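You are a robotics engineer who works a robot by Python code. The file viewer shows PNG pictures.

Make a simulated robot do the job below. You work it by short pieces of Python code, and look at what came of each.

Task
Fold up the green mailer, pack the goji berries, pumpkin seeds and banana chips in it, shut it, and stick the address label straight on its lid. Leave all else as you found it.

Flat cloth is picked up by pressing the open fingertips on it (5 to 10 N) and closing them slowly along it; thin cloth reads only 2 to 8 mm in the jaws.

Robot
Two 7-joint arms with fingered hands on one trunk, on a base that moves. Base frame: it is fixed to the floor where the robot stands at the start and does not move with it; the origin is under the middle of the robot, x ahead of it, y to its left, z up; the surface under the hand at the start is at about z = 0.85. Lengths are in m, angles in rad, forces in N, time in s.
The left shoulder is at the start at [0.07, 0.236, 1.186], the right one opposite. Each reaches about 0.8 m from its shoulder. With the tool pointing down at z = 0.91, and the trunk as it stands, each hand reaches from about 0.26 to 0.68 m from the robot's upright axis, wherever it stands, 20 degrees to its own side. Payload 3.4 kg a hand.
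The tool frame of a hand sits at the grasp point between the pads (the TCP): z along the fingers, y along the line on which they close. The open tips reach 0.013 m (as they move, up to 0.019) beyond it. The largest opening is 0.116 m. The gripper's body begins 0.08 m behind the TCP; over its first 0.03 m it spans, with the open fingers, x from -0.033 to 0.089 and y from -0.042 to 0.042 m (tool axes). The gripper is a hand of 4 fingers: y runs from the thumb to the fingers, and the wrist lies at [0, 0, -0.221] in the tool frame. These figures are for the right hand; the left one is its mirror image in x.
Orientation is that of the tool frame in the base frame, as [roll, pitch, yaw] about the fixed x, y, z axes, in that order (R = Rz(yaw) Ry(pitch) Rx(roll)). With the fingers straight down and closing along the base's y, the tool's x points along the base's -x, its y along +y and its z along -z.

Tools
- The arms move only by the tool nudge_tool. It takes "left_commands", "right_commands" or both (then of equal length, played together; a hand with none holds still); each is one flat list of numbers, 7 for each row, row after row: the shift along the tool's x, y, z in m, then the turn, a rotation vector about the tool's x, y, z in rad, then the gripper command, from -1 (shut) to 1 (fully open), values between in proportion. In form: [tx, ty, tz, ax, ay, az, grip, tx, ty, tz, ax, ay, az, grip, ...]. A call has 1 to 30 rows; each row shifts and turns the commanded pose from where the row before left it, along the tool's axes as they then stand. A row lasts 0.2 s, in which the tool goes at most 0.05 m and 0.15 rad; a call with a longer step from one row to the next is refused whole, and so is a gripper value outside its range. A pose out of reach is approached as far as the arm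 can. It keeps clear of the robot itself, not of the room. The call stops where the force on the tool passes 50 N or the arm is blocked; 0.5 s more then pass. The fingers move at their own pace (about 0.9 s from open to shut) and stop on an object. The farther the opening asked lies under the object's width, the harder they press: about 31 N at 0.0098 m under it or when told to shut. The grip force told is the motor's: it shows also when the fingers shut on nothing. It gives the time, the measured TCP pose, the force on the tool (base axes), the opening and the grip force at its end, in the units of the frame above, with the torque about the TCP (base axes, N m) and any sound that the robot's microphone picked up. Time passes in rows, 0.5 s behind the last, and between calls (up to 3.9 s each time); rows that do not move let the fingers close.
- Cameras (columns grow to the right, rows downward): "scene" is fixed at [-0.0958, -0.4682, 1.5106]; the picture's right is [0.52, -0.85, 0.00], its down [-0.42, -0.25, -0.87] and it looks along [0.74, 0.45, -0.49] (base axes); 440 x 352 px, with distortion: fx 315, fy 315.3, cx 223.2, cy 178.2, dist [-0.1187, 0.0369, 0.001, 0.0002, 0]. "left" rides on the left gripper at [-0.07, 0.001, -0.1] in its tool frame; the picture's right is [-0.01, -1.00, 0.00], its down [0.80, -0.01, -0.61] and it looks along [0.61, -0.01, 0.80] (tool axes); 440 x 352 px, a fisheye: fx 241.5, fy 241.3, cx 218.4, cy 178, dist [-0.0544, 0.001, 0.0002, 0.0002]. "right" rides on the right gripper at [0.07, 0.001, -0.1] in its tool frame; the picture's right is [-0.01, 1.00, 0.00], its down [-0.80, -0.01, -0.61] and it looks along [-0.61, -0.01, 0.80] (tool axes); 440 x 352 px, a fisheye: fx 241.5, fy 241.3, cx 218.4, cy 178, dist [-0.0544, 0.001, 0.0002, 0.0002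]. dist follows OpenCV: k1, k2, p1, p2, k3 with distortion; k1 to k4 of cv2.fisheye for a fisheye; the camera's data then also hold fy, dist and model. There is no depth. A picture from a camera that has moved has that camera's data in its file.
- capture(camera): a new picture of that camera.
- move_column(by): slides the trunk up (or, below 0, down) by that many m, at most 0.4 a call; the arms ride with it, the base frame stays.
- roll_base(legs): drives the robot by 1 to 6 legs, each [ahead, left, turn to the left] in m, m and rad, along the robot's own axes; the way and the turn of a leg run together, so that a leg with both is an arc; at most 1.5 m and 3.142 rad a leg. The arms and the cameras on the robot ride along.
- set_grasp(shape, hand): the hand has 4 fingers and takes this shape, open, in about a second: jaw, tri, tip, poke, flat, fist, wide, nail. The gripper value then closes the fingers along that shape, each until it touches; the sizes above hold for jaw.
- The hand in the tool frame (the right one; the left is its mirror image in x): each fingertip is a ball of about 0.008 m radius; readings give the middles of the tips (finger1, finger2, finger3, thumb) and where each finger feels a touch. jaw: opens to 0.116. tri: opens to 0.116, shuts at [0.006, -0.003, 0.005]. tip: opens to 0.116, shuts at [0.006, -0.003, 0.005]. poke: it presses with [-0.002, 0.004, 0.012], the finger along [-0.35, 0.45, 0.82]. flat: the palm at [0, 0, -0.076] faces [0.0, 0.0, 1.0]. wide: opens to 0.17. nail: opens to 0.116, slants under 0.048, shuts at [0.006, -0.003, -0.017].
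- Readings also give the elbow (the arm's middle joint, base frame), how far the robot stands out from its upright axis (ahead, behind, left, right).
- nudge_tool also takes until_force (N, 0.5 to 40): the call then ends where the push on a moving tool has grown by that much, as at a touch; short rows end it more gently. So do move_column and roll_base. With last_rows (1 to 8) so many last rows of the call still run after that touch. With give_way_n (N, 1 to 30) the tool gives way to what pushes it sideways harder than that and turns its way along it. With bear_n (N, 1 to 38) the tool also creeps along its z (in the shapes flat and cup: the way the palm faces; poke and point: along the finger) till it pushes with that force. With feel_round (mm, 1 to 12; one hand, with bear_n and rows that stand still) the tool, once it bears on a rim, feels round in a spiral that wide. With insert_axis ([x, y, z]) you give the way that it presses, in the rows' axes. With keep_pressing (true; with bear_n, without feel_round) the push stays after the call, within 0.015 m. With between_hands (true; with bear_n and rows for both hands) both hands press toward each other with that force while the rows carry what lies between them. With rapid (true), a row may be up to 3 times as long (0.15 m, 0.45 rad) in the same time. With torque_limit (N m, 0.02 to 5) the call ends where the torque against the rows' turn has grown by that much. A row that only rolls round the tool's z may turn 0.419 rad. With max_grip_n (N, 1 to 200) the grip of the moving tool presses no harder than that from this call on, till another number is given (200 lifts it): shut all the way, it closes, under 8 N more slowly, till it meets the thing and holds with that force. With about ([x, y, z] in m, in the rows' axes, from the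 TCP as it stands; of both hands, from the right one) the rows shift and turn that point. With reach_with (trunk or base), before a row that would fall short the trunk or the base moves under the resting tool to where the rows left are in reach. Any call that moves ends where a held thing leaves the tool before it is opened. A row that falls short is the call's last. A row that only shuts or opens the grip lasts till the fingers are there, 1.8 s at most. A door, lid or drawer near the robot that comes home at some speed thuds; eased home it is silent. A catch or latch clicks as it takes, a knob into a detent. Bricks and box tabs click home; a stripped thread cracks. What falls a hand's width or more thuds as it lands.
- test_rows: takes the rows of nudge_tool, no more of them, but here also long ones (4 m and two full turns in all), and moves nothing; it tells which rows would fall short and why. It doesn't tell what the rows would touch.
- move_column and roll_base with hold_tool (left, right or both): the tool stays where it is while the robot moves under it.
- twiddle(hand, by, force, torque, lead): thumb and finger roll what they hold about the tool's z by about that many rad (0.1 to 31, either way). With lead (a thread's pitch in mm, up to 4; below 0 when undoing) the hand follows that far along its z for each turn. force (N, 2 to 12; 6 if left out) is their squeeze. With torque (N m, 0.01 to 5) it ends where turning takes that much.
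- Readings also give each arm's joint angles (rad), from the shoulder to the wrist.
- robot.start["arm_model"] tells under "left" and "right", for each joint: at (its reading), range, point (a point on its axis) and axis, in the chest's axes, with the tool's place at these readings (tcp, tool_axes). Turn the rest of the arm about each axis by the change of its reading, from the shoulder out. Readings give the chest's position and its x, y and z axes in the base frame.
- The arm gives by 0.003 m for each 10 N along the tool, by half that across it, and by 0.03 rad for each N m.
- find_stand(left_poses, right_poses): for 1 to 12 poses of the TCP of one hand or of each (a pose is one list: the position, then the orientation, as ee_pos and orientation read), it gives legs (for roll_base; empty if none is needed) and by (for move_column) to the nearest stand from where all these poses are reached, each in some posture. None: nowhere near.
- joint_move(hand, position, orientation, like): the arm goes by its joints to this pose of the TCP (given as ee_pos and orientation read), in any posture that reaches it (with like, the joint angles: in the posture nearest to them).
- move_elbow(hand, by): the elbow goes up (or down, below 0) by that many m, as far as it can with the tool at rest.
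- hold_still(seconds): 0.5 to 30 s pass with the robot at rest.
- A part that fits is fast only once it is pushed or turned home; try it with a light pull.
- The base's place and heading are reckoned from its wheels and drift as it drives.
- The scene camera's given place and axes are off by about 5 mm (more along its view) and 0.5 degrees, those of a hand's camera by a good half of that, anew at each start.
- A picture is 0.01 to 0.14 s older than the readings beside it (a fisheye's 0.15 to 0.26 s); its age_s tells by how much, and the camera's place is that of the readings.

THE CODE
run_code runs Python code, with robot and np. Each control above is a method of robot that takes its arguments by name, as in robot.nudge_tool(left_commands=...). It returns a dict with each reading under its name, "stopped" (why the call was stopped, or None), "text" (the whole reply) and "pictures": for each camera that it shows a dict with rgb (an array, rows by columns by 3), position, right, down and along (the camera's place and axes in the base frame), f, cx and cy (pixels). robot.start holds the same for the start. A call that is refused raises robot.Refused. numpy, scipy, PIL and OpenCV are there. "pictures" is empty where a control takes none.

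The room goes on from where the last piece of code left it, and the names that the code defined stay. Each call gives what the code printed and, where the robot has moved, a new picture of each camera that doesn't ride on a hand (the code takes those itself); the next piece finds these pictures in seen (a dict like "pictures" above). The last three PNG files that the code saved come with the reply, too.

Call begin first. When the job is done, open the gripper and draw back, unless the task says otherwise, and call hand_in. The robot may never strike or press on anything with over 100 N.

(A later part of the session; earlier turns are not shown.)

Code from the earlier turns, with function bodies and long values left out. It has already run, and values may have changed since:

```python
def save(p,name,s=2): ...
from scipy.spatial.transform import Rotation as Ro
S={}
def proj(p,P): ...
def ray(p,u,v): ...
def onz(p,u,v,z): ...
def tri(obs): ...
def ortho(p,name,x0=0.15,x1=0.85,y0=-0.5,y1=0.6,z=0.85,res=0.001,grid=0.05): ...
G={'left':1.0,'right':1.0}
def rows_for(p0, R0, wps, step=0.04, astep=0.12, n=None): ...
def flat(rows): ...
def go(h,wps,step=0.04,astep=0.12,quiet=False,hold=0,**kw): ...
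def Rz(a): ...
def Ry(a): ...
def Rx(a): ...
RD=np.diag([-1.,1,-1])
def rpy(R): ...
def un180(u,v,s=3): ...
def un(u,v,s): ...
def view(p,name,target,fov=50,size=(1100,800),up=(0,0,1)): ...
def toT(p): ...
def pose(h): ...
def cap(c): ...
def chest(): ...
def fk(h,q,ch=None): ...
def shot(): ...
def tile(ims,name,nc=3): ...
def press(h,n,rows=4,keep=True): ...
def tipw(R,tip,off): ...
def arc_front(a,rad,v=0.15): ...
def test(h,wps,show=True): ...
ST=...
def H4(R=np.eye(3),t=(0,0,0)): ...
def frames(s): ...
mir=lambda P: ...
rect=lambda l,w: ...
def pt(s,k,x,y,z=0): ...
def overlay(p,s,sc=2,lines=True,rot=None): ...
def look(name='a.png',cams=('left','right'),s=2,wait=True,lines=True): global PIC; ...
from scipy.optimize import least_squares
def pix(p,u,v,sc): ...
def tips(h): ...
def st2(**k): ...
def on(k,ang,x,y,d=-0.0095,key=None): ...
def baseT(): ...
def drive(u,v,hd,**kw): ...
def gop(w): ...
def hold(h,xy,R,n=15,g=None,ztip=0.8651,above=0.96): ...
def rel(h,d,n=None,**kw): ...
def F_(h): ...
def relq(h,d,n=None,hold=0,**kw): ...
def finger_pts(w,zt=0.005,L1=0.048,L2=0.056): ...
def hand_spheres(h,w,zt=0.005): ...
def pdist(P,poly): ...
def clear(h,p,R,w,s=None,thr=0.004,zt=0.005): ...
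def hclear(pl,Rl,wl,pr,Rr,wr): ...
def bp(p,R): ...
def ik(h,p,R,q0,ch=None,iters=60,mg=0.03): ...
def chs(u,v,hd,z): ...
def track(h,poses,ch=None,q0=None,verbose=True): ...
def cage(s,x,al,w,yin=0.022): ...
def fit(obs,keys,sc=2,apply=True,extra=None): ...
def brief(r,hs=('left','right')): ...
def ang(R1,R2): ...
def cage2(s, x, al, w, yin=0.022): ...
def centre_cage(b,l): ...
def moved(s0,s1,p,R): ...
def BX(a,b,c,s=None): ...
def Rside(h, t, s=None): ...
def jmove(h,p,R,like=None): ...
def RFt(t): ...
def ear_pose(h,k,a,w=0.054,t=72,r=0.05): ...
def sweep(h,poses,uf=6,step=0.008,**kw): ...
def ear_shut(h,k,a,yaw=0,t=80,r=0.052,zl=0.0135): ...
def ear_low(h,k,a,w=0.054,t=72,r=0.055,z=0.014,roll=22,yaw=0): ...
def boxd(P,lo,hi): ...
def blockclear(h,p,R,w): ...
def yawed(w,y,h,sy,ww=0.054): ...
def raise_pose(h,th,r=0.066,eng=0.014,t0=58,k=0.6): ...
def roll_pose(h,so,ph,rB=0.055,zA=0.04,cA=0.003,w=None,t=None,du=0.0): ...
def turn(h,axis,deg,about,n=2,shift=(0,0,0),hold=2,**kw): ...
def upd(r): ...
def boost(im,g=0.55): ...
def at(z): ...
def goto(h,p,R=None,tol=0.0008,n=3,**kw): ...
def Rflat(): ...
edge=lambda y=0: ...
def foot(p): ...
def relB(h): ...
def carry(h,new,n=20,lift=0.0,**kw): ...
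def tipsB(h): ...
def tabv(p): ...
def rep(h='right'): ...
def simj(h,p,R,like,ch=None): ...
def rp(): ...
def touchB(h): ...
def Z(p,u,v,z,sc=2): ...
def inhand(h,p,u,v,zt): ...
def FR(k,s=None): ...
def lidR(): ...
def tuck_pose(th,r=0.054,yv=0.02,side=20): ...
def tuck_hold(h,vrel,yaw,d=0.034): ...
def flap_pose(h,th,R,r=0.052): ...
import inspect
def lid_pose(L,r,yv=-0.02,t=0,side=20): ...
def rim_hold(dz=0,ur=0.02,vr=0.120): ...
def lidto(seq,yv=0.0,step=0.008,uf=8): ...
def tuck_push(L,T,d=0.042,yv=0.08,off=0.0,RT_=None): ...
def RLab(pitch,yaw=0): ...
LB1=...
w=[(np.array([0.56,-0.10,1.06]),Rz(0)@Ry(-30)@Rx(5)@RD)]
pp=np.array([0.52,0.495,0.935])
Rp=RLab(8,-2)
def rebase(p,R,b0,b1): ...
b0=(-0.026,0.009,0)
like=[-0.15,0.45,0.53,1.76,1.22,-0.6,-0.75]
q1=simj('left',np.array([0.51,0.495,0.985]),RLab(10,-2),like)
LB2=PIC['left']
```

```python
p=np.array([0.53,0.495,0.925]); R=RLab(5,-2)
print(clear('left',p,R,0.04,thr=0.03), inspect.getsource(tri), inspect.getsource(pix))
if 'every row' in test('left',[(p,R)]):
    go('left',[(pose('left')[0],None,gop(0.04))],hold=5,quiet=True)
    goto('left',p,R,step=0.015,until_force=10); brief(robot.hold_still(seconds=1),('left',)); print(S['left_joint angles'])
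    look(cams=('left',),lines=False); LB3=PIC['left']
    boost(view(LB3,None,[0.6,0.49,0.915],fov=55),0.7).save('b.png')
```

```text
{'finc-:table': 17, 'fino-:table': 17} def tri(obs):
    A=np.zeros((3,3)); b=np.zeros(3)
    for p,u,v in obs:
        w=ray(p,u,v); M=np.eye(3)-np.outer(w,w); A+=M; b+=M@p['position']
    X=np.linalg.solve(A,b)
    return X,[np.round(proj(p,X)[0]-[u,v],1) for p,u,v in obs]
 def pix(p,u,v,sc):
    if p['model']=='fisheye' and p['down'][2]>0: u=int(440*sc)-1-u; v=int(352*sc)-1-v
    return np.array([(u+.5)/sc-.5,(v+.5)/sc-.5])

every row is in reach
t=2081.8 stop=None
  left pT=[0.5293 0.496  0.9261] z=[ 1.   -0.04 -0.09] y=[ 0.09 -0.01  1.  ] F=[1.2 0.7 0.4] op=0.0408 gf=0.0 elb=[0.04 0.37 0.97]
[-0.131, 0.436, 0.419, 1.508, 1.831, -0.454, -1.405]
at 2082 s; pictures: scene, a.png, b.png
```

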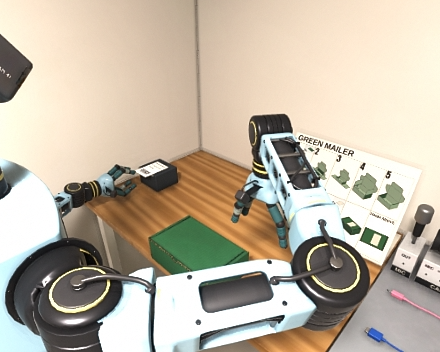

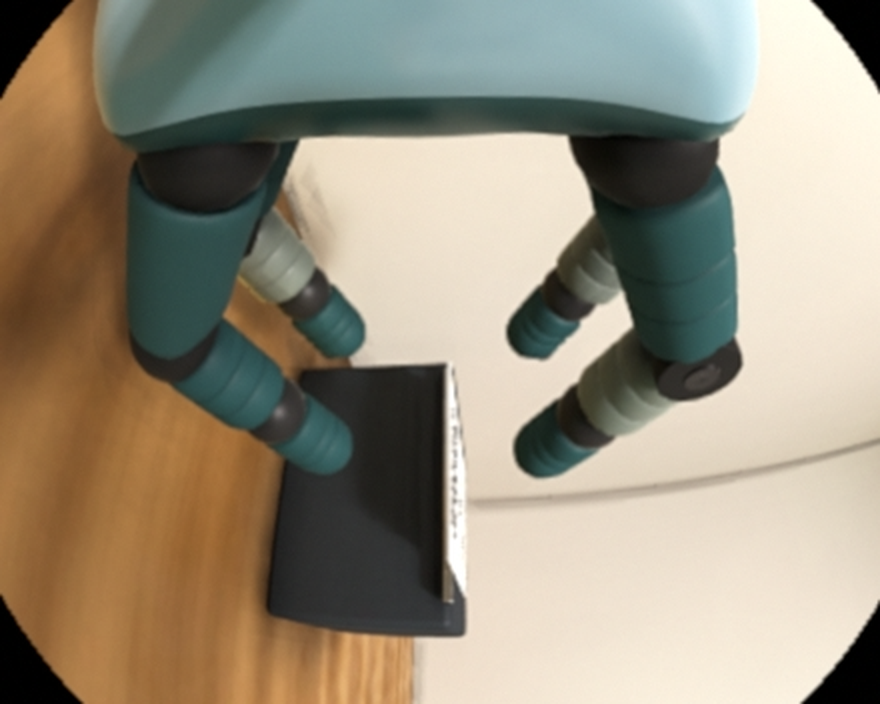

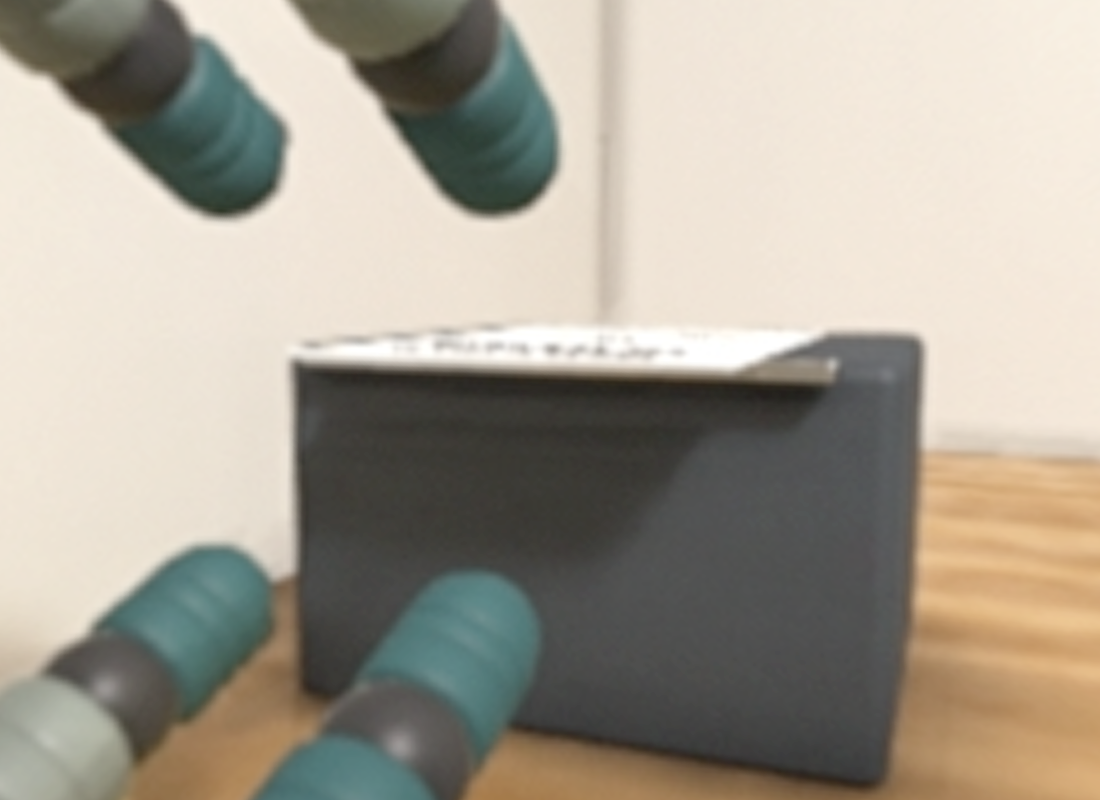

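```python
def T3(l): 
    X,e=tri([(p,*pix(p,u,v,2)) for p,u,v in l]); print(X.round(4),e); return X
NL=T3([(LB1,299,540),(LB2,331,398),(LB3,446,363)])
NR=T3([(LB1,480,551),(LB2,311,566),(LB3,447,563)])
FR=T3([(LB1,480,344),(LB2,395,603),(LB3,465,595)])
FL=T3([(LB1,337,340),(LB2,399,487)])
BAR=T3([(LB1,506,501),(LB2,327,603),(LB3,445,601)])
for p,u,v in ((LB3,446,363),(LB3,447,563)):
    w=ray(p,*pix(p,u,v,2)); t=(0.574-p['position'][0])/w[0]; print((p['position']+t*w).round(4))
print(S['left_fingertips'])
```

```text
[0.5761 0.5296 0.9234] [array([-3.7,  1.8]), array([0.6, 0.7]), array([-0.8,  4.1])]
[0.5729 0.4551 0.9235] [array([-2.6,  1. ]), array([ 1. , -0.1]), array([-0.5,  3.7])]
[0.6856 0.4526 0.9244] [array([-0.1,  0.4]), array([0.9, 0.4]), array([-0.7, -0.3])]
[0.6879 0.5286 0.9251] [array([-1.4,  0.4]), array([0.1, 1.2])]
[0.5966 0.4436 0.9208] [array([-1.6,  0.5]), array([0.7, 0.6]), array([-0.2,  1.3])]
[0.574  0.5246 0.923 ]
[0.574  0.453  0.9231]
[[-0.0194, 0.0276, 0.0048], [0.0189, 0.0283, 0.0045], [0.0196, -0.0274, 0.0053], [-0.0184, -0.0289, 0.004]]
at 2082 s; pictures: none, as the robot has not moved
```

```python
p3,R3=pose('left')
for t in S['left_fingertips']:
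    uv=proj(LB3,p3+R3@np.array(t))[0]; d=(uv+.5)*2-.5
    if LB3['down'][2]>0: d=np.array([879,703])-d
    print(t,d.round(0))
R=RLab(3,-1.8)
goto('left',np.array([0.56,0.4935,0.9235]),R,step=0.01,until_force=6)
go('left',[(pose('left')[0],R,gop(0.024))],hold=4,quiet=True)
r=goto('left',np.array([0.579,0.493,0.9232]),R,step=0.005,until_force=4,tol=0.0006,n=4); brief(r,('left',))
look(cams=('left',),lines=False); LB4=PIC['left']
boost(view(LB4,None,[0.59,0.49,0.92],fov=55),0.7).save('b.png')
```

```text
[-0.0194, 0.0276, 0.0048] [558. 440.]
[0.0189, 0.0283, 0.0045] [543. 319.]
[0.0196, -0.0274, 0.0053] [349. 317.]
[-0.0184, -0.0289, 0.004] [324. 433.]
t=2090.1 stop=None
  left pT=[0.5783 0.4928 0.9247] z=[ 1.   -0.02 -0.06] y=[ 0.06 -0.01  1.  ] F=[-0.2 -0.  -0.7] op=0.0240 gf=0.0 elb=[0.09 0.36 0.97]
at 2091 s; pictures: scene, a.png, b.png
```

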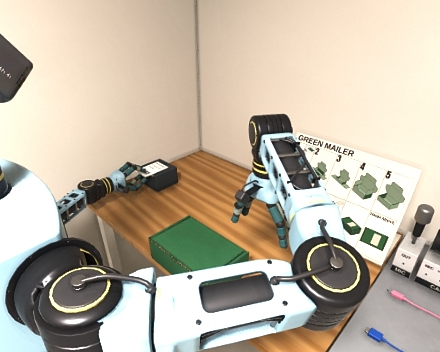

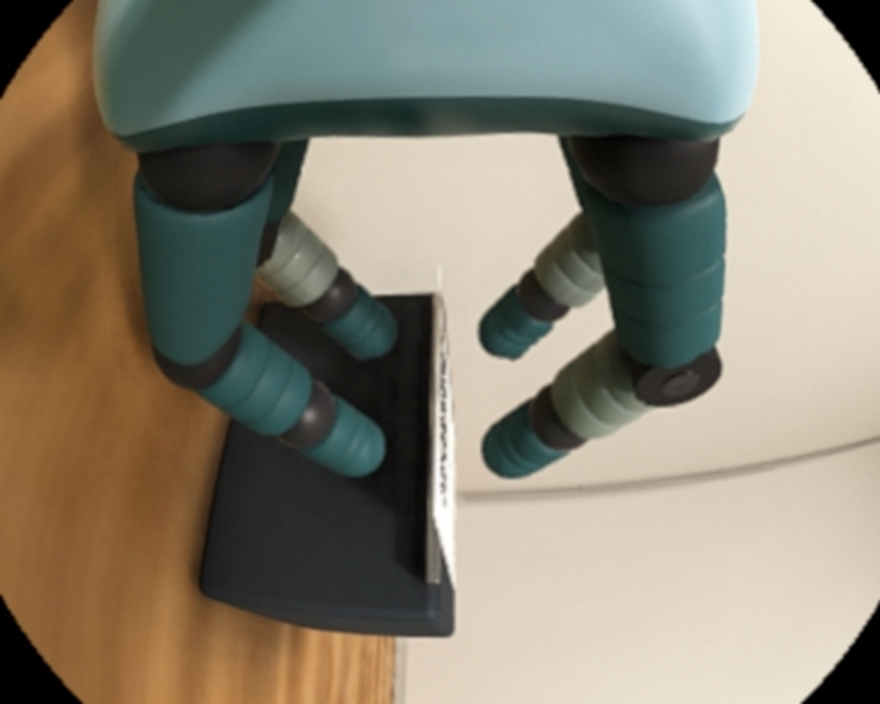

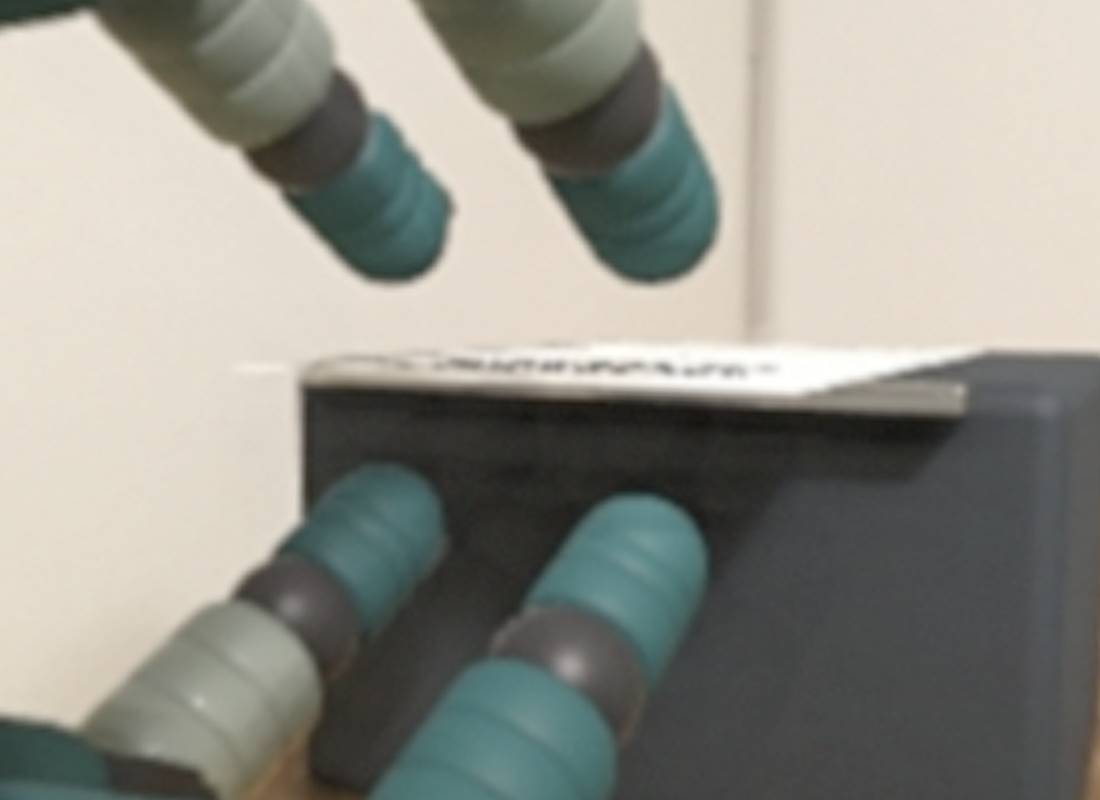

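```python
p4,R4=pose('left')
tips=np.array(S['left_fingertips']); seenpx=[(511,449),(503,333),(374,333),(356,448)]
def corr(p,x,R):
    q=dict(p); M=Ro.from_rotvec(R@x[3:]).as_matrix(); q['position']=p['position']+R@x[:3]
    for k in('right','down','along'): q[k]=M@p[k]
    return q
def res(x):
    q=corr(LB4,x,R4); e=[proj(q,p4+R4@t)[0]-pix(q,u,v,2) for t,(u,v) in zip(tips,seenpx)]
    return np.concatenate(e+[x[:3]/0.003,x[3:]/0.006])
o=least_squares(res,np.zeros(6),x_scale=0.003); CL=o.x; print(CL.round(4),o.fun.round(1))
q=corr(LB4,CL,R4)
def res2(x):
    return np.concatenate([proj(q,p4+R4@np.array([x[0]+s*0.038,x[1],x[2]]))[0]-pix(q,u,v,2) for s,(u,v) in((1,(438,267)),(-1,(434,520)))])
o=least_squares(res2,np.zeros(3),x_scale=0.003); print('edge mid in tool',o.x.round(4),o.fun.round(1))
# redo triangulation with corrected cameras
def Rof(p):
    A=np.array([[-0.01,-1,0],[0.8,-0.01,-0.61],[0.61,-0.01,0.8]]); B=np.array([p['right'],p['down'],p['along']])
    return Ro.align_vectors(B,A)[0].as_matrix()
def cl(p): return corr(p,CL,Rof(p))
c1,c2,c3,c4=[cl(p) for p in(LB1,LB2,LB3,LB4)]
NL=T3([(c1,299,540),(c2,331,398),(c3,446,363),(c4,438,267)])
NR=T3([(c1,480,551),(c2,311,566),(c3,447,563),(c4,434,520)])
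FR=T3([(c1,480,344),(c2,395,603),(c3,465,595)])
FL=T3([(c1,337,340),(c2,399,487)])
BAR=T3([(c1,506,501),(c2,327,603),(c3,445,601),(c4,428,582)])
```

```text
[-0.0027  0.0019 -0.0069 -0.001  -0.0002 -0.0003] [-1.7 -0.8  0.1  0.8  0.5 -1.2  1.   1.2 -0.9  0.6 -2.3 -0.2 -0.  -0. ]
edge mid in tool [-0.0029  0.0003 -0.0073] [-0.3 -0.   0.2  0. ]
[0.5737 0.5295 0.9253] [array([-3.1,  1.2]), array([-0.1,  0.8]), array([-0.3,  3.4]), array([ 0.2, -0.5])]
[0.5709 0.4529 0.9253] [array([-2.3,  0.7]), array([ 0.2, -0.6]), array([0.2, 2.8]), array([0.2, 1.4])]
[0.6862 0.4505 0.9264] [array([0.2, 0.1]), array([0.4, 0.3]), array([-0.3, -0.5])]
[0.6895 0.5285 0.9262] [array([-1. ,  0.3]), array([0.1, 0.9])]
[0.5951 0.4413 0.9225] [array([-1. ,  0.2]), array([-0. ,  0.5]), array([0.5, 1. ]), array([-0.4, -0.5])]
at 2091 s; pictures: none, as the robot has not moved
```

```python
G['left']=-1
r=upd(robot.nudge_tool(left_commands=[0,0,0,0,0,0,-1]*6,max_grip_n=14)); brief(r,('left',))
r=upd(robot.hold_still(seconds=1)); brief(r,('left',)); print(S['left_fingertips'])
look(cams=('left',),lines=False)
boost(view(PIC['left'],None,[0.59,0.49,0.92],fov=55),0.7).save('b.png')
```

```text
t=2092.7 stop=None
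  left pT=[0.5783 0.4927 0.9249] z=[ 1.   -0.02 -0.06] y=[ 0.06 -0.01  1.  ] F=[ 0.  -0.2 -0.6] op=0.0001 gf=13.7 elb=[0.09 0.36 0.97]
  | left_touch: [[-0.0183, 0.0009, 0.0047], [0.0189, 0.0018, 0.0039], [0.0184, 0.0011, 0.0036], [-0.0183, 0.0006, 0.0034]]
t=2093.7 stop=None
  left pT=[0.5783 0.4927 0.9248] z=[ 1.   -0.02 -0.06] y=[ 0.06 -0.01  1.  ] F=[-0.5 -0.2  0. ] op=0.0001 gf=14.3 elb=[0.09 0.36 0.97]
  | left_touch: [[-0.0192, 0.0011, 0.0052], [0.0187, 0.0023, 0.0041], [0.0187, 0.0013, 0.0039], [-0.0188, 0.001, 0.0032]]
[[-0.0187, 0.0069, 0.0049], [0.0191, 0.0071, 0.004], [0.0185, -0.0045, 0.0041], [-0.0186, -0.004, 0.0054]]
at 2094 s; pictures: scene, a.png, b.png
```

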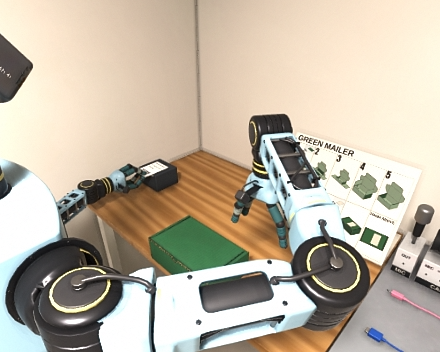

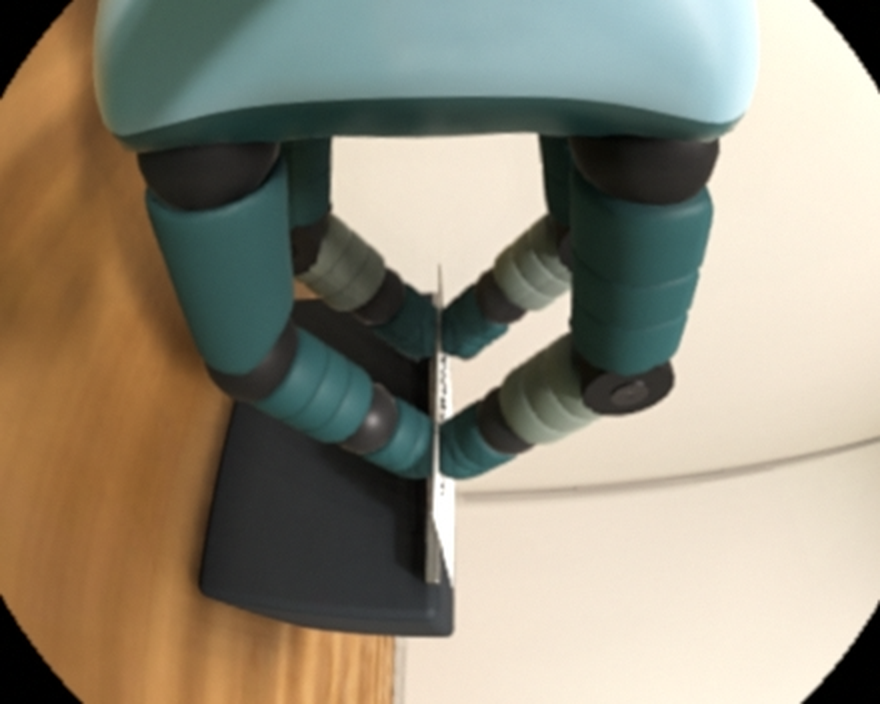

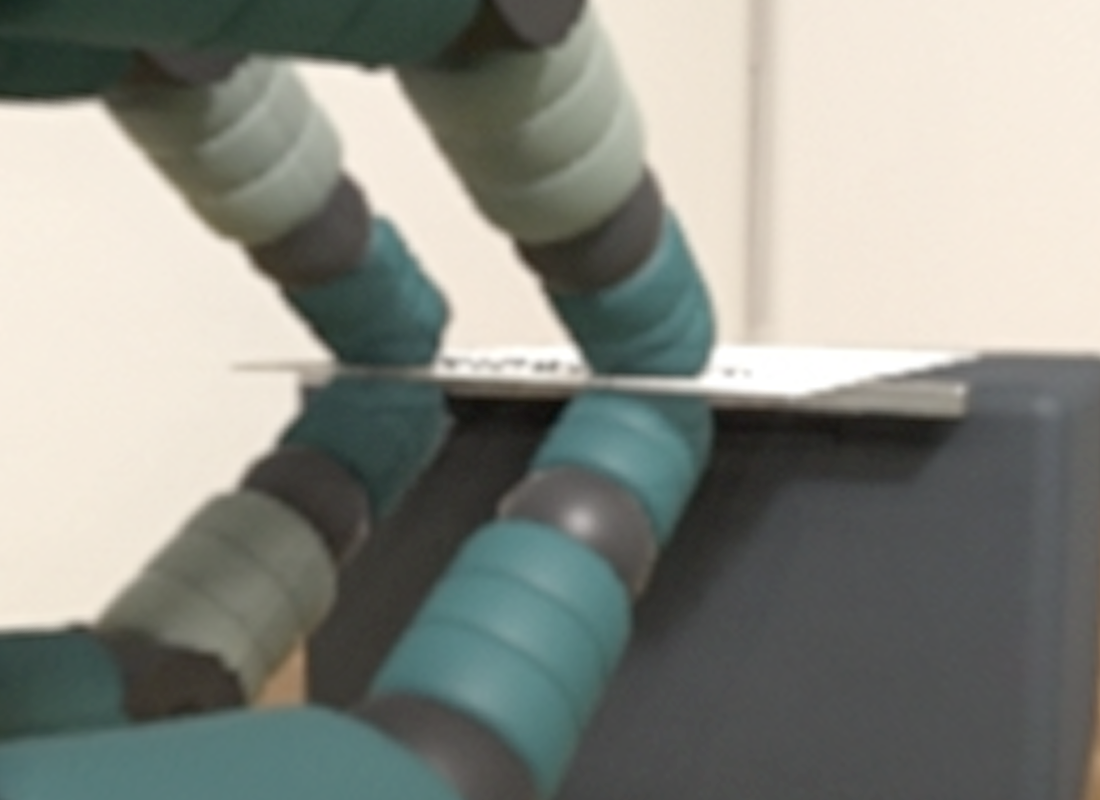

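```python
for i in range(4):
    r=relq('left',[-0.001,0,0.003],n=2,hold=2); print(r['stopped'],pose('left')[0].round(4),F_('left').round(1),S['left_opening'])
    if r['stopped'] or np.linalg.norm(F_('left'))>6: break
look(cams=('left',),lines=False)
boost(view(PIC['left'],None,[0.61,0.49,0.925],fov=55),0.7).save('b.png')
sc=cap('scene'); boost(view(sc,None,[0.62,0.49,0.92],fov=14),0.7).save('c.png')
```

```text
None [0.5774 0.4923 0.926 ] [-0.9 -0.1  0.1] 0.0001
None [0.5754 0.4922 0.9293] [-0.3  0.3  0. ] 0.0001
None [0.5741 0.4921 0.9346] [1.3 0.4 0.2] 0.0001
None [0.5742 0.4933 0.9363] [ 0.3 -0.3  0.3] 0.0001
at 2099 s; pictures: scene, a.png, b.png, c.png
```

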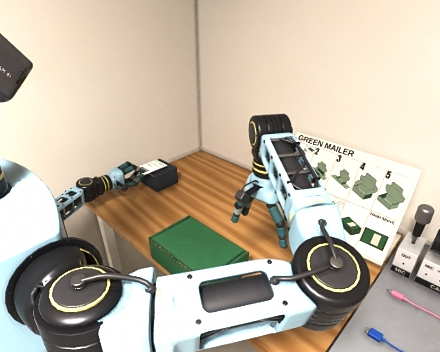

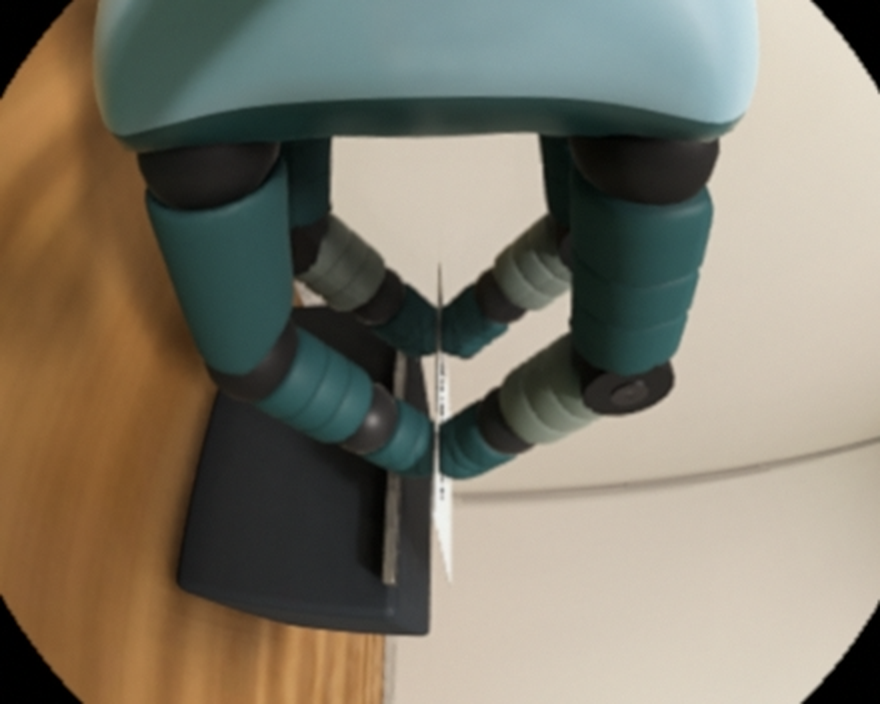

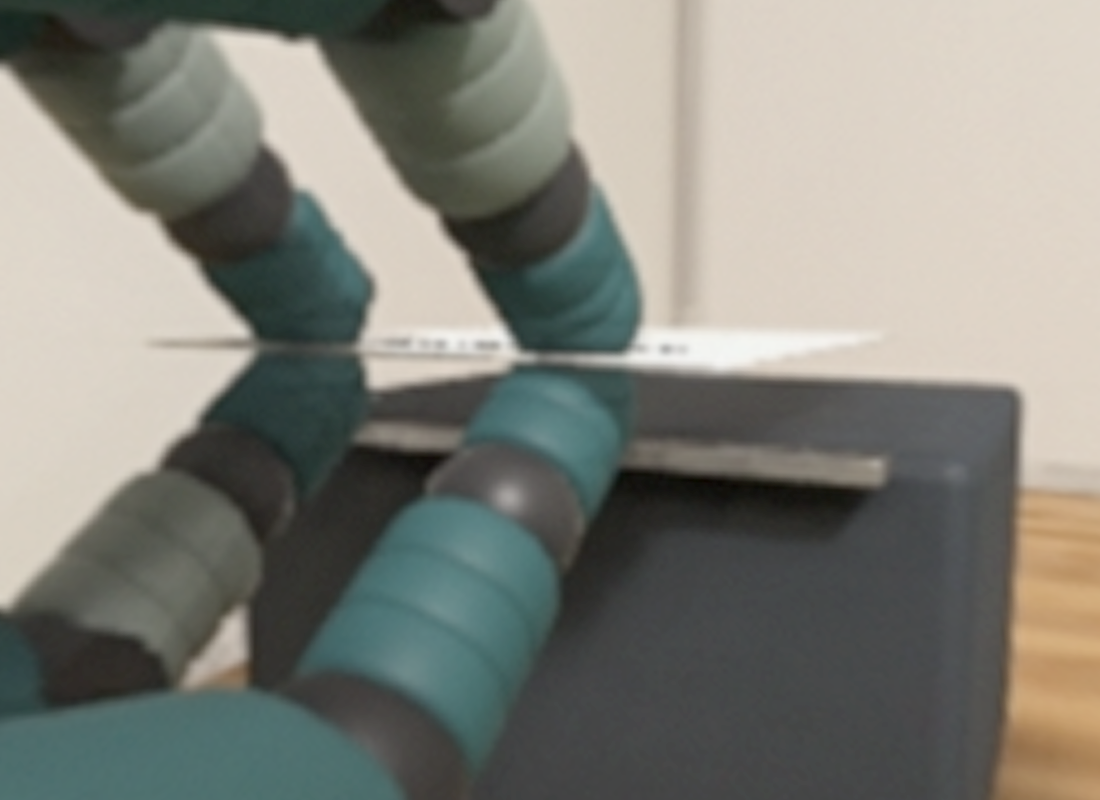

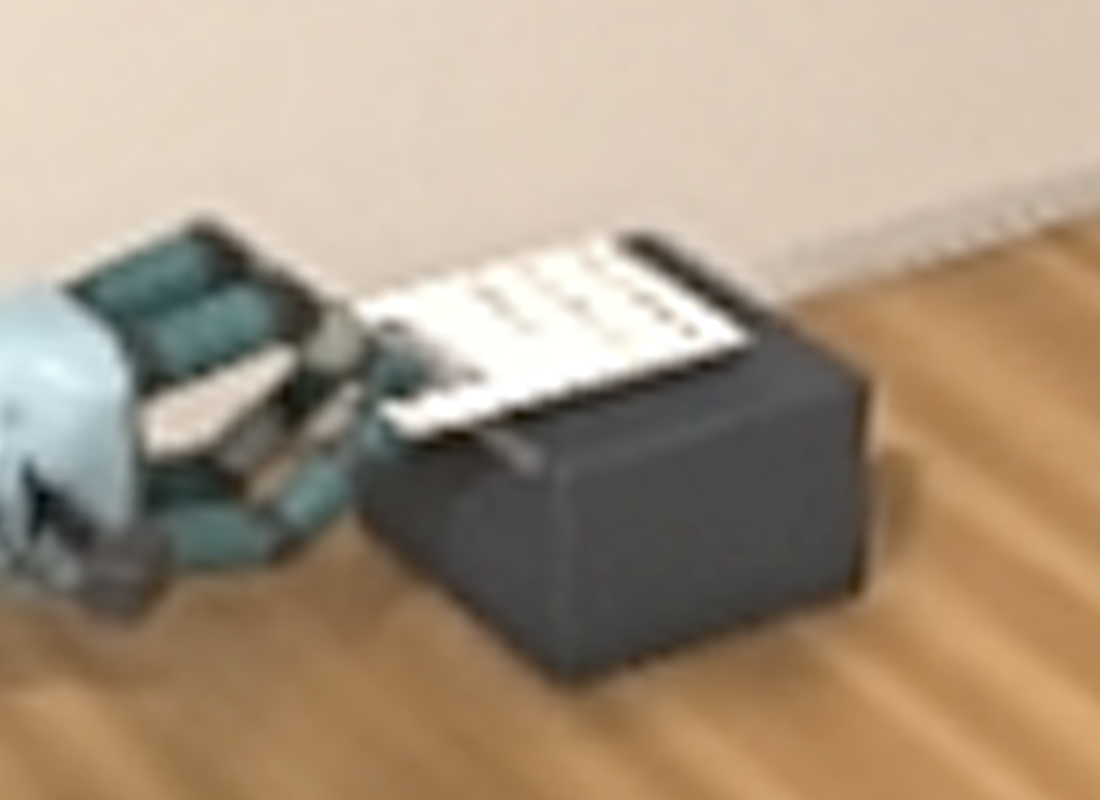

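```python
go('left',[(np.array([0.56,0.49,0.98]),RLab(3,-1.8)),(np.array([0.50,0.40,1.02]),RLab(8,-1.8))],step=0.015,hold=2)
print(S['left_joint angles'],baseT(),S['stands out'])
look(cams=('left',),lines=False)
b0=baseT()
for b1 in((-0.10,-0.18,20),(-0.10,-0.20,10),(-0.12,-0.15,0),(-0.10,-0.25,25)):
    print(b1)
    track('left',[rebase(*pose('left'),b0,b1),(np.array([0.39,0.05,1.03]),RLab(10,-2)),(np.array([0.40,0.0,0.99]),RLab(35,-2)),(np.array([0.35,0.0,0.99]),RLab(35,-2))],ch=chs(*b1,1.218))
    track('right',[rebase(*pose('right'),b0,b1),(np.array([0.50,-0.04,1.09]),Rz(90)@Ry(-10)@RD),(np.array([0.44,0.0,0.94]),RD)],ch=chs(*b1,1.218))
```

```text
t=2101.7 stop=None
  left pT=[0.5009 0.3972 1.0203] z=[ 0.99 -0.03 -0.14] y=[ 0.14 -0.01  0.99] F=[-0.7 -0.6  0.6] op=0.0001 gf=14.2 elb=[-0.01  0.35  0.97]
  | left_touch: [[-0.0191, 0.0013, 0.006], [0.0189, 0.0006, 0.0043], [0.0188, 0.0006, 0.0044], [-0.0171, 0.0017, 0.004]]
[-0.302, 0.356, 0.396, 2.124, 0.813, -0.515, -0.33] (np.float64(-0.03019494064658631), np.float64(0.007383465267009114), np.float64(-0.08940947726036974)) [0.548, 0.263, 0.44, 0.472]
(-0.1, -0.18, 20)
   left 0 [-0.29  0.37  0.4   2.1   0.82 -0.51 -0.33] elb [-0.2   0.15  0.97] wr [0.06 0.3  1.05]
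   left 0 [-0.13 -0.17 -0.28  2.15  0.12 -0.7  -0.31] elb [-0.1   0.01  0.95] wr [0.17 0.06 1.07]
   left 0 [ 0.04 -0.37 -0.38  2.02 -0.22 -1.22 -0.17] elb [-0.05 -0.03  0.97] wr [0.22 0.01 1.12]
   left 0 [-0.13 -0.32 -0.44  2.22 -0.24 -1.25 -0.18] elb [-0.09 -0.03  0.96] wr [0.17 0.01 1.12]
   right 0 [ 1.51  0.7  -1.25  1.65  1.54 -1.86 -0.64] elb [ 0.31 -0.45  1.21] wr [ 0.42 -0.18  1.3 ]
   right 0 [ 1.61  0.17 -1.27  0.8   1.49 -1.68 -2.16] elb [ 0.31 -0.3   1.24] wr [ 0.5  -0.08  1.31]
   right 0 [ 1.38  0.01 -1.4   0.83  1.31 -1.57 -0.43] elb [ 0.29 -0.26  1.17] wr [0.44 0.   1.16]
(-0.1, -0.2, 10)
   left 0 [-0.29  0.37  0.4   2.1   0.82 -0.51 -0.33] elb [-0.14  0.14  0.97] wr [0.14 0.25 1.05]
   left 0 [-0.23 -0.08 -0.08  2.3   0.21 -0.71 -0.28] elb [-0.1   0.01  0.95] wr [0.17 0.06 1.07]
   left 0 [-0.02 -0.3  -0.19  2.21 -0.16 -1.27 -0.2 ] elb [-0.04 -0.04  0.96] wr [0.22 0.01 1.12]
   left 0 [-0.21 -0.27 -0.24  2.39 -0.17 -1.28 -0.21] elb [-0.09 -0.04  0.96] wr [0.17 0.01 1.12]
   right 0 [ 1.51  0.7  -1.25  1.65  1.54 -1.86 -0.64] elb [ 0.26 -0.54  1.21] wr [ 0.41 -0.29  1.3 ]
   right 25 [ 1.67 -0.23 -1.29  0.39  1.47 -1.6  -2.33] elb [ 0.22 -0.26  1.26] wr [ 0.48 -0.1   1.3 ]
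   right 21 [ 1.45 -0.37 -1.57  0.42  1.48 -1.41 -0.6 ] elb [ 0.22 -0.26  1.19] wr [ 0.42 -0.02  1.16]
(-0.12, -0.15, 0)
   left 0 [-0.29  0.37  0.4   2.1   0.82 -0.51 -0.33] elb [-0.1   0.19  0.97] wr [0.19 0.25 1.05]
   left 0 [-0.32 -0.23 -0.04  2.37  0.04 -0.67 -0.27] elb [-0.11  0.02  0.96] wr [0.17 0.06 1.07]
   left 0 [-0.08 -0.37 -0.16  2.26 -0.31 -1.23 -0.15] elb [-0.04 -0.02  0.96] wr [0.22 0.01 1.12]
   left 0 [-0.28 -0.35 -0.25  2.43 -0.34 -1.22 -0.15] elb [-0.1  -0.02  0.97] wr [0.17 0.01 1.12]
   right 0 [ 1.51  0.7  -1.25  1.65  1.54 -1.86 -0.64] elb [ 0.17 -0.54  1.21] wr [ 0.37 -0.33  1.3 ]
   right 73 [ 1.66 -0.24 -1.3   0.4   1.49 -1.57 -2.42] elb [ 0.19 -0.26  1.26] wr [ 0.47 -0.15  1.3 ]
   right 41 [ 1.4  -0.37 -1.44  0.5   1.31 -1.39 -0.67] elb [ 0.19 -0.26  1.19] wr [ 0.4  -0.05  1.16]
(-0.1, -0.25, 25)
   left 0 [-0.29  0.37  0.4   2.1   0.82 -0.51 -0.33] elb [-0.23  0.07  0.97] wr [0.01 0.24 1.05]
   left 0 [ 0.04  0.01 -0.23  2.04  0.37 -0.72 -0.31] elb [-0.1   0.    0.95] wr [0.17 0.06 1.07]
   left 0 [ 0.19 -0.19 -0.33  1.95  0.02 -1.25 -0.17] elb [-0.04 -0.03  0.96] wr [0.22 0.01 1.12]
   left 0 [ 0.04 -0.14 -0.34  2.16  0.03 -1.3  -0.18] elb [-0.08 -0.04  0.95] wr [0.17 0.01 1.12]
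   right 0 [ 1.51  0.7  -1.25  1.65  1.54 -1.86 -0.64] elb [ 0.33 -0.48  1.21] wr [ 0.42 -0.2   1.3 ]
   right 0 [ 1.66  0.01 -1.28  0.5   1.46 -1.64 -2.21] elb [ 0.3  -0.3   1.25] wr [ 0.5  -0.08  1.31]
   right 1 [ 1.44 -0.32 -1.39  0.2   1.33 -1.49 -0.62] elb [ 0.24 -0.23  1.19] wr [ 0.44 -0.    1.16]
at 2102 s; pictures: scene, a.png
```

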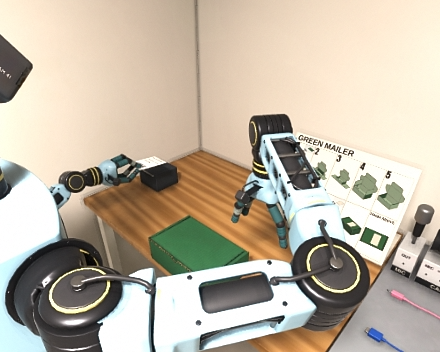

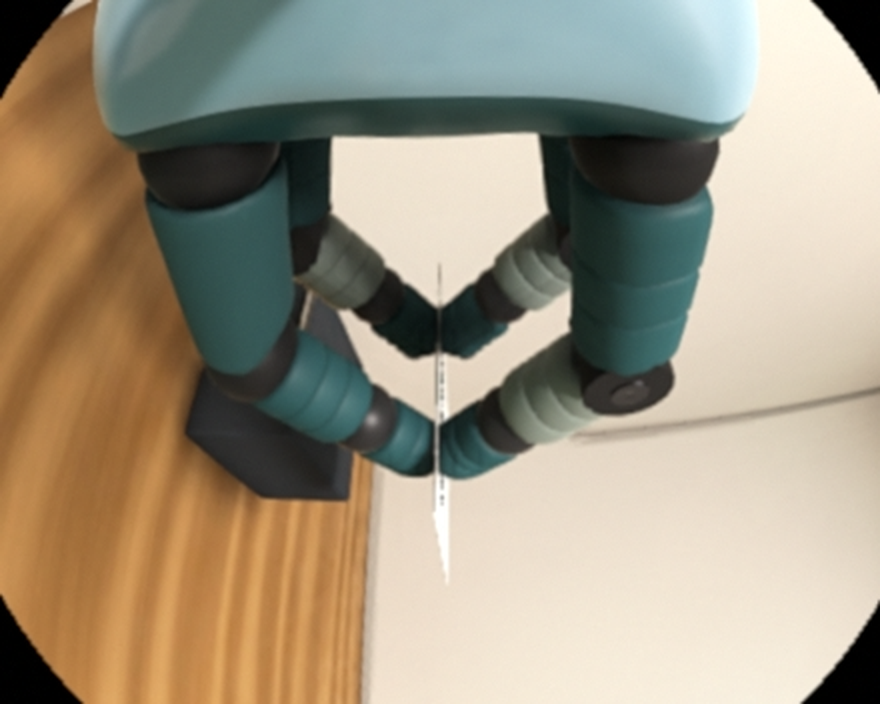

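```python
go('left',[(np.array([0.54,0.26,1.04]),RLab(8,-12))],step=0.02,hold=1,quiet=True)
drive(-0.085,-0.215,25)
w=[(np.array([0.36,0.10,1.04]),RLab(10,0)),(np.array([0.385,0.0,1.03]),RLab(20,-1.8))]
track('left',w); t=test('left',w)
print(pose('right')[0],pose('left')[0])
look(lines=True)
```

```text
t=2107.9 stop=None
  left pT=[0.3267 0.2556 1.0394] z=[ 0.97  0.22 -0.14] y=[0.14 0.03 0.99] F=[-0.8 -0.1  0. ] op=0.0001 gf=14.0 elb=[-0.14  0.09  0.95]
  right pT=[ 0.4376 -0.166   1.0794] z=[ 0.01 -0.   -1.  ] y=[-0.43  0.91 -0.  ] F=[0.9 0.8 0.2] op=0.1162 gf=0.0 elb=[ 0.35 -0.45  1.21]
  | left_touch: [[-0.0194, 0.0009, 0.0044], [0.0177, 0.0014, 0.0038], [0.0191, 0.0009, 0.0044], [-0.0178, 0.0007, 0.0036]]
(np.float64(-0.08097526298753802), np.float64(-0.2106386640294204), np.float64(25.2926208470351)) [0.589, 0.263, 0.352, 0.473]
   left 0 [-0.11  0.06 -0.19  2.24  0.36 -0.76 -0.28] elb [-0.12  0.04  0.94] wr [0.14 0.1  1.08]
   left 0 [-0.08 -0.21 -0.44  2.19 -0.05 -0.98 -0.19] elb [-0.08 -0.03  0.95] wr [0.18 0.01 1.11]
every row is in reach
[ 0.4376 -0.166   1.0794] [0.3267 0.2556 1.0394]
at 2108 s; pictures: scene, a.png, b.png
```

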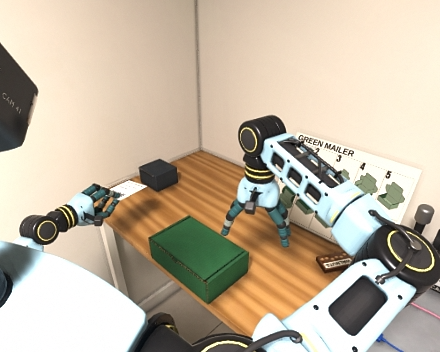

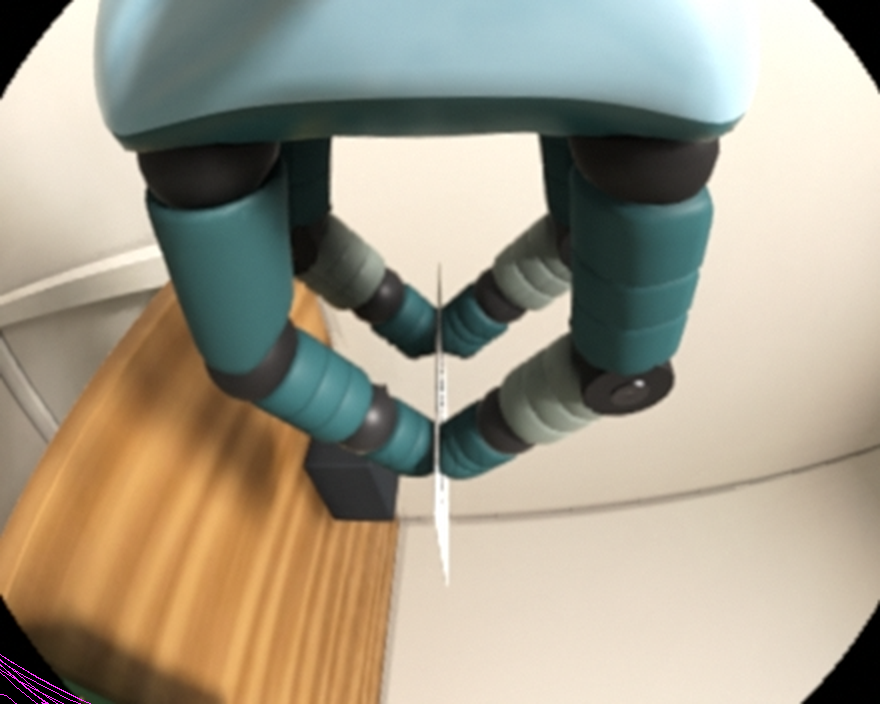

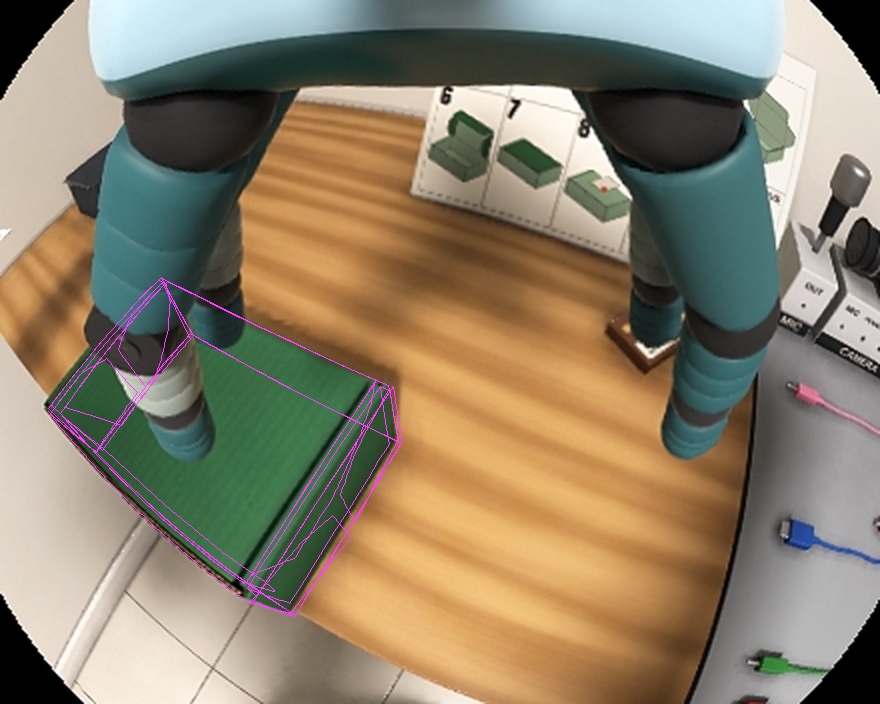

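```python
w=[(np.array([0.435,0.02,1.07]),Rz(90)@Ry(8)@RD)]
track('right',w); print(hclear(*pose('left'),0,*w[0],0.116))
if 'every row' in test('right',w):
    go('right',w,step=0.03,hold=2)
    look(cams=('right',)); TB=PIC['right']
    boost(ortho(TB,None,0.33,0.55,-0.13,0.17,z=0.93,res=0.0003,grid=0.02),0.75).save('b.png')
    print(S['right_fingertips'])
```

```text
right 0 [ 1.66 -0.2  -1.42  0.51  1.44 -1.84 -2.01] elb [ 0.29 -0.21  1.25] wr [0.43 0.05 1.29]
0.148
every row is in reach
t=2111.8 stop=None
  right pT=[0.4378 0.0208 1.0707] z=[ 0.   -0.14 -0.99] y=[-1.  0. -0.] F=[-1.3  0.2  0.3] op=0.1162 gf=0.0 elb=[ 0.29 -0.21  1.25]
[[0.0191, 0.0663, 0.0049], [-0.0186, 0.0659, 0.0053], [-0.019, -0.0658, 0.0052], [0.0191, -0.0662, 0.0056]]
at 2112 s; pictures: scene, a.png, b.png
```

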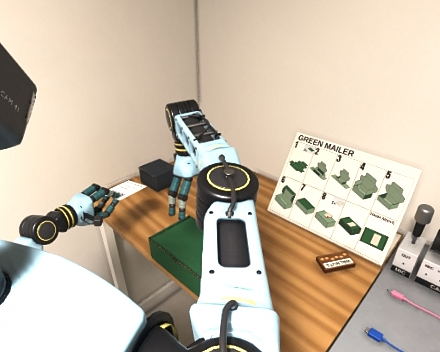

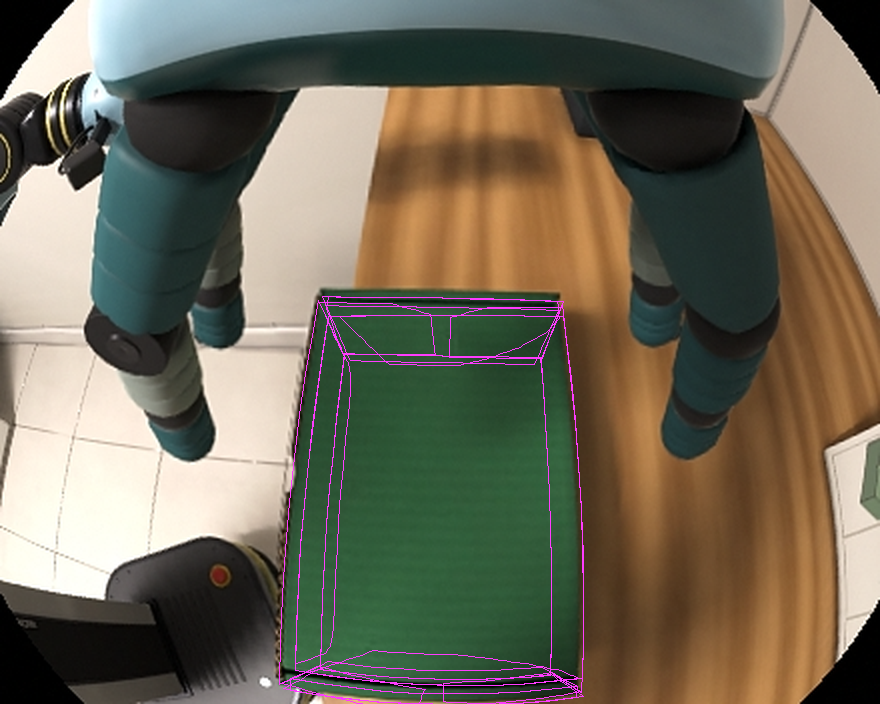

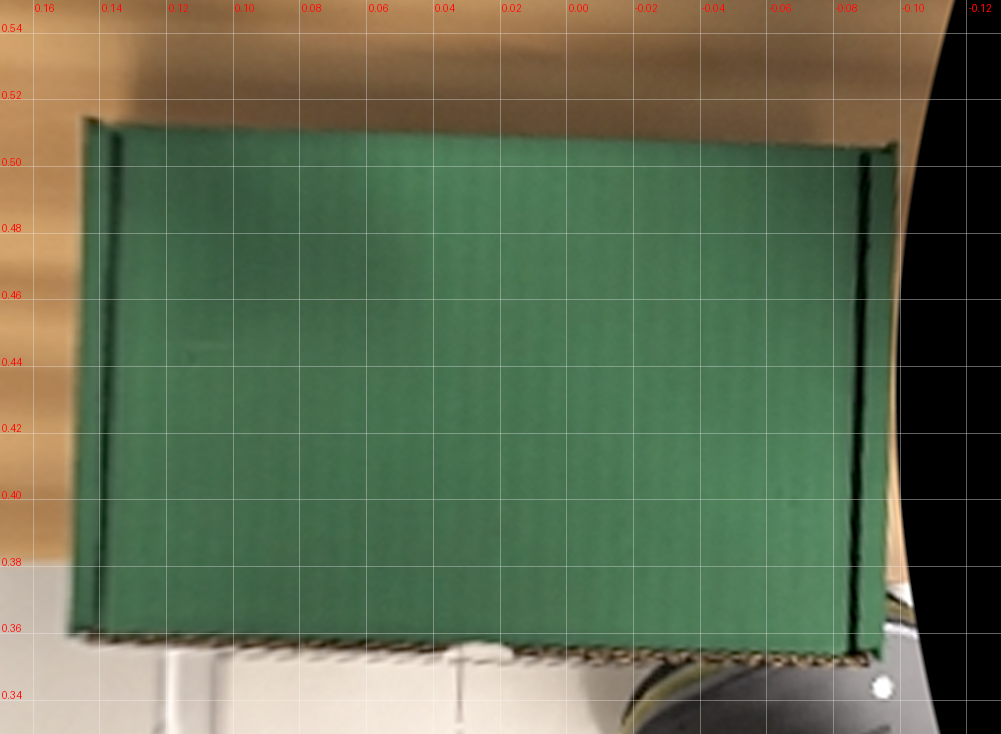

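```python
pr,Rr=pose('right'); tipsr=np.array(S['right_fingertips'])
seenr=[(187,433),(219,323),(655,320),(689,431)]
def res(x):
    q=corr(TB,x,Rr); e=[proj(q,pr+Rr@t)[0]-pix(q,u,v,2) for t,(u,v) in zip(tipsr,seenr)]
    return np.concatenate(e+[x[:3]/0.003,x[3:]/0.006])
print(res(np.zeros(6))[:8].round(1))
o=least_squares(res,np.zeros(6),x_scale=0.003); CR=o.x; print(CR.round(4),o.fun.round(1))
ST.update(u=0.4335,v=0.025,yaw=-1.65,L=91,F=89,T=90,dR=91)
FE=np.array([-0.003,0.004,0.107])
def lab_pose(pitch,dz=0,du=0,dv=0,dyaw=0):
    R=RLab(pitch,ST['yaw']+dyaw); return BX(0.059+du,-0.02+dv,0.0805+dz)-R@FE,R
wr=(np.array([0.475,-0.085,1.05]),Rz(90)@Ry(-3)@RD)
for dz in(0.04,0.02,0): print(lab_pose(34,dz)[0].round(3),hclear(*lab_pose(34,dz),0.02,*wr,0.116))
if 'every row' in test('right',[wr]): go('right',[wr],step=0.03,hold=1)
w=[(np.array([0.36,0.10,1.05]),RLab(12,0)),lab_pose(34,0.045),lab_pose(34,0.02)]
track('left',w)
if 'every row' in test('left',w):
    go('left',w,step=0.02,astep=0.08,hold=1); goto('left',*lab_pose(34,0.02)); print(pose('left')[0]-lab_pose(34,0.02)[0])
    look()
```

```text
[-4.5 -2.4 -4.9 -2.8 -1.1 -2.5 -1.1 -2. ]
[-0.0002 -0.0017  0.0025  0.0014  0.0012  0.0007] [ 0.4 -0.  -0.7 -0.2  0.3  0.2 -0.1 -0.1 -0.1 -0.6  0.8  0.2  0.2  0.1]
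[0.401 0.009 1.027] 0.039
[0.401 0.009 1.007] 0.039
[0.401 0.009 0.987] 0.04
every row is in reach
t=2114.5 stop=None
  right pT=[ 0.4733 -0.0844  1.0506] z=[-0.    0.05 -1.  ] y=[-1. -0.  0.] F=[ 0.6  0.2 -0.2] op=0.1162 gf=0.1 elb=[ 0.35 -0.38  1.23]
   left 0 [-0.07  0.05 -0.2   2.27  0.33 -0.85 -0.24] elb [-0.11  0.04  0.94] wr [0.14 0.1  1.1 ]
   left 0 [ 0.19 -0.22 -0.43  2.08 -0.06 -1.37 -0.08] elb [-0.02 -0.    0.96] wr [0.22 0.01 1.16]
   left 0 [ 0.14 -0.19 -0.44  2.06 -0.06 -1.29 -0.08] elb [-0.03 -0.    0.96] wr [0.22 0.01 1.13]
every row is in reach
t=2119.3 stop=None
  left pT=[0.4018 0.0116 1.0065] z=[ 0.83 -0.02 -0.56] y=[ 0.56 -0.02  0.83] F=[-0.4  0.  -0.4] op=0.0001 gf=13.9 elb=[-0.03  0.03  0.95]
  | left_touch: [[-0.0192, 0.001, 0.0052], [0.0184, 0.0002, 0.004], [0.0183, -0.0004, 0.0044], [-0.0182, 0.0006, 0.0045]]
[-0.0005 -0.002   0.0006]
at 2122 s; pictures: scene, a.png, b.png
```

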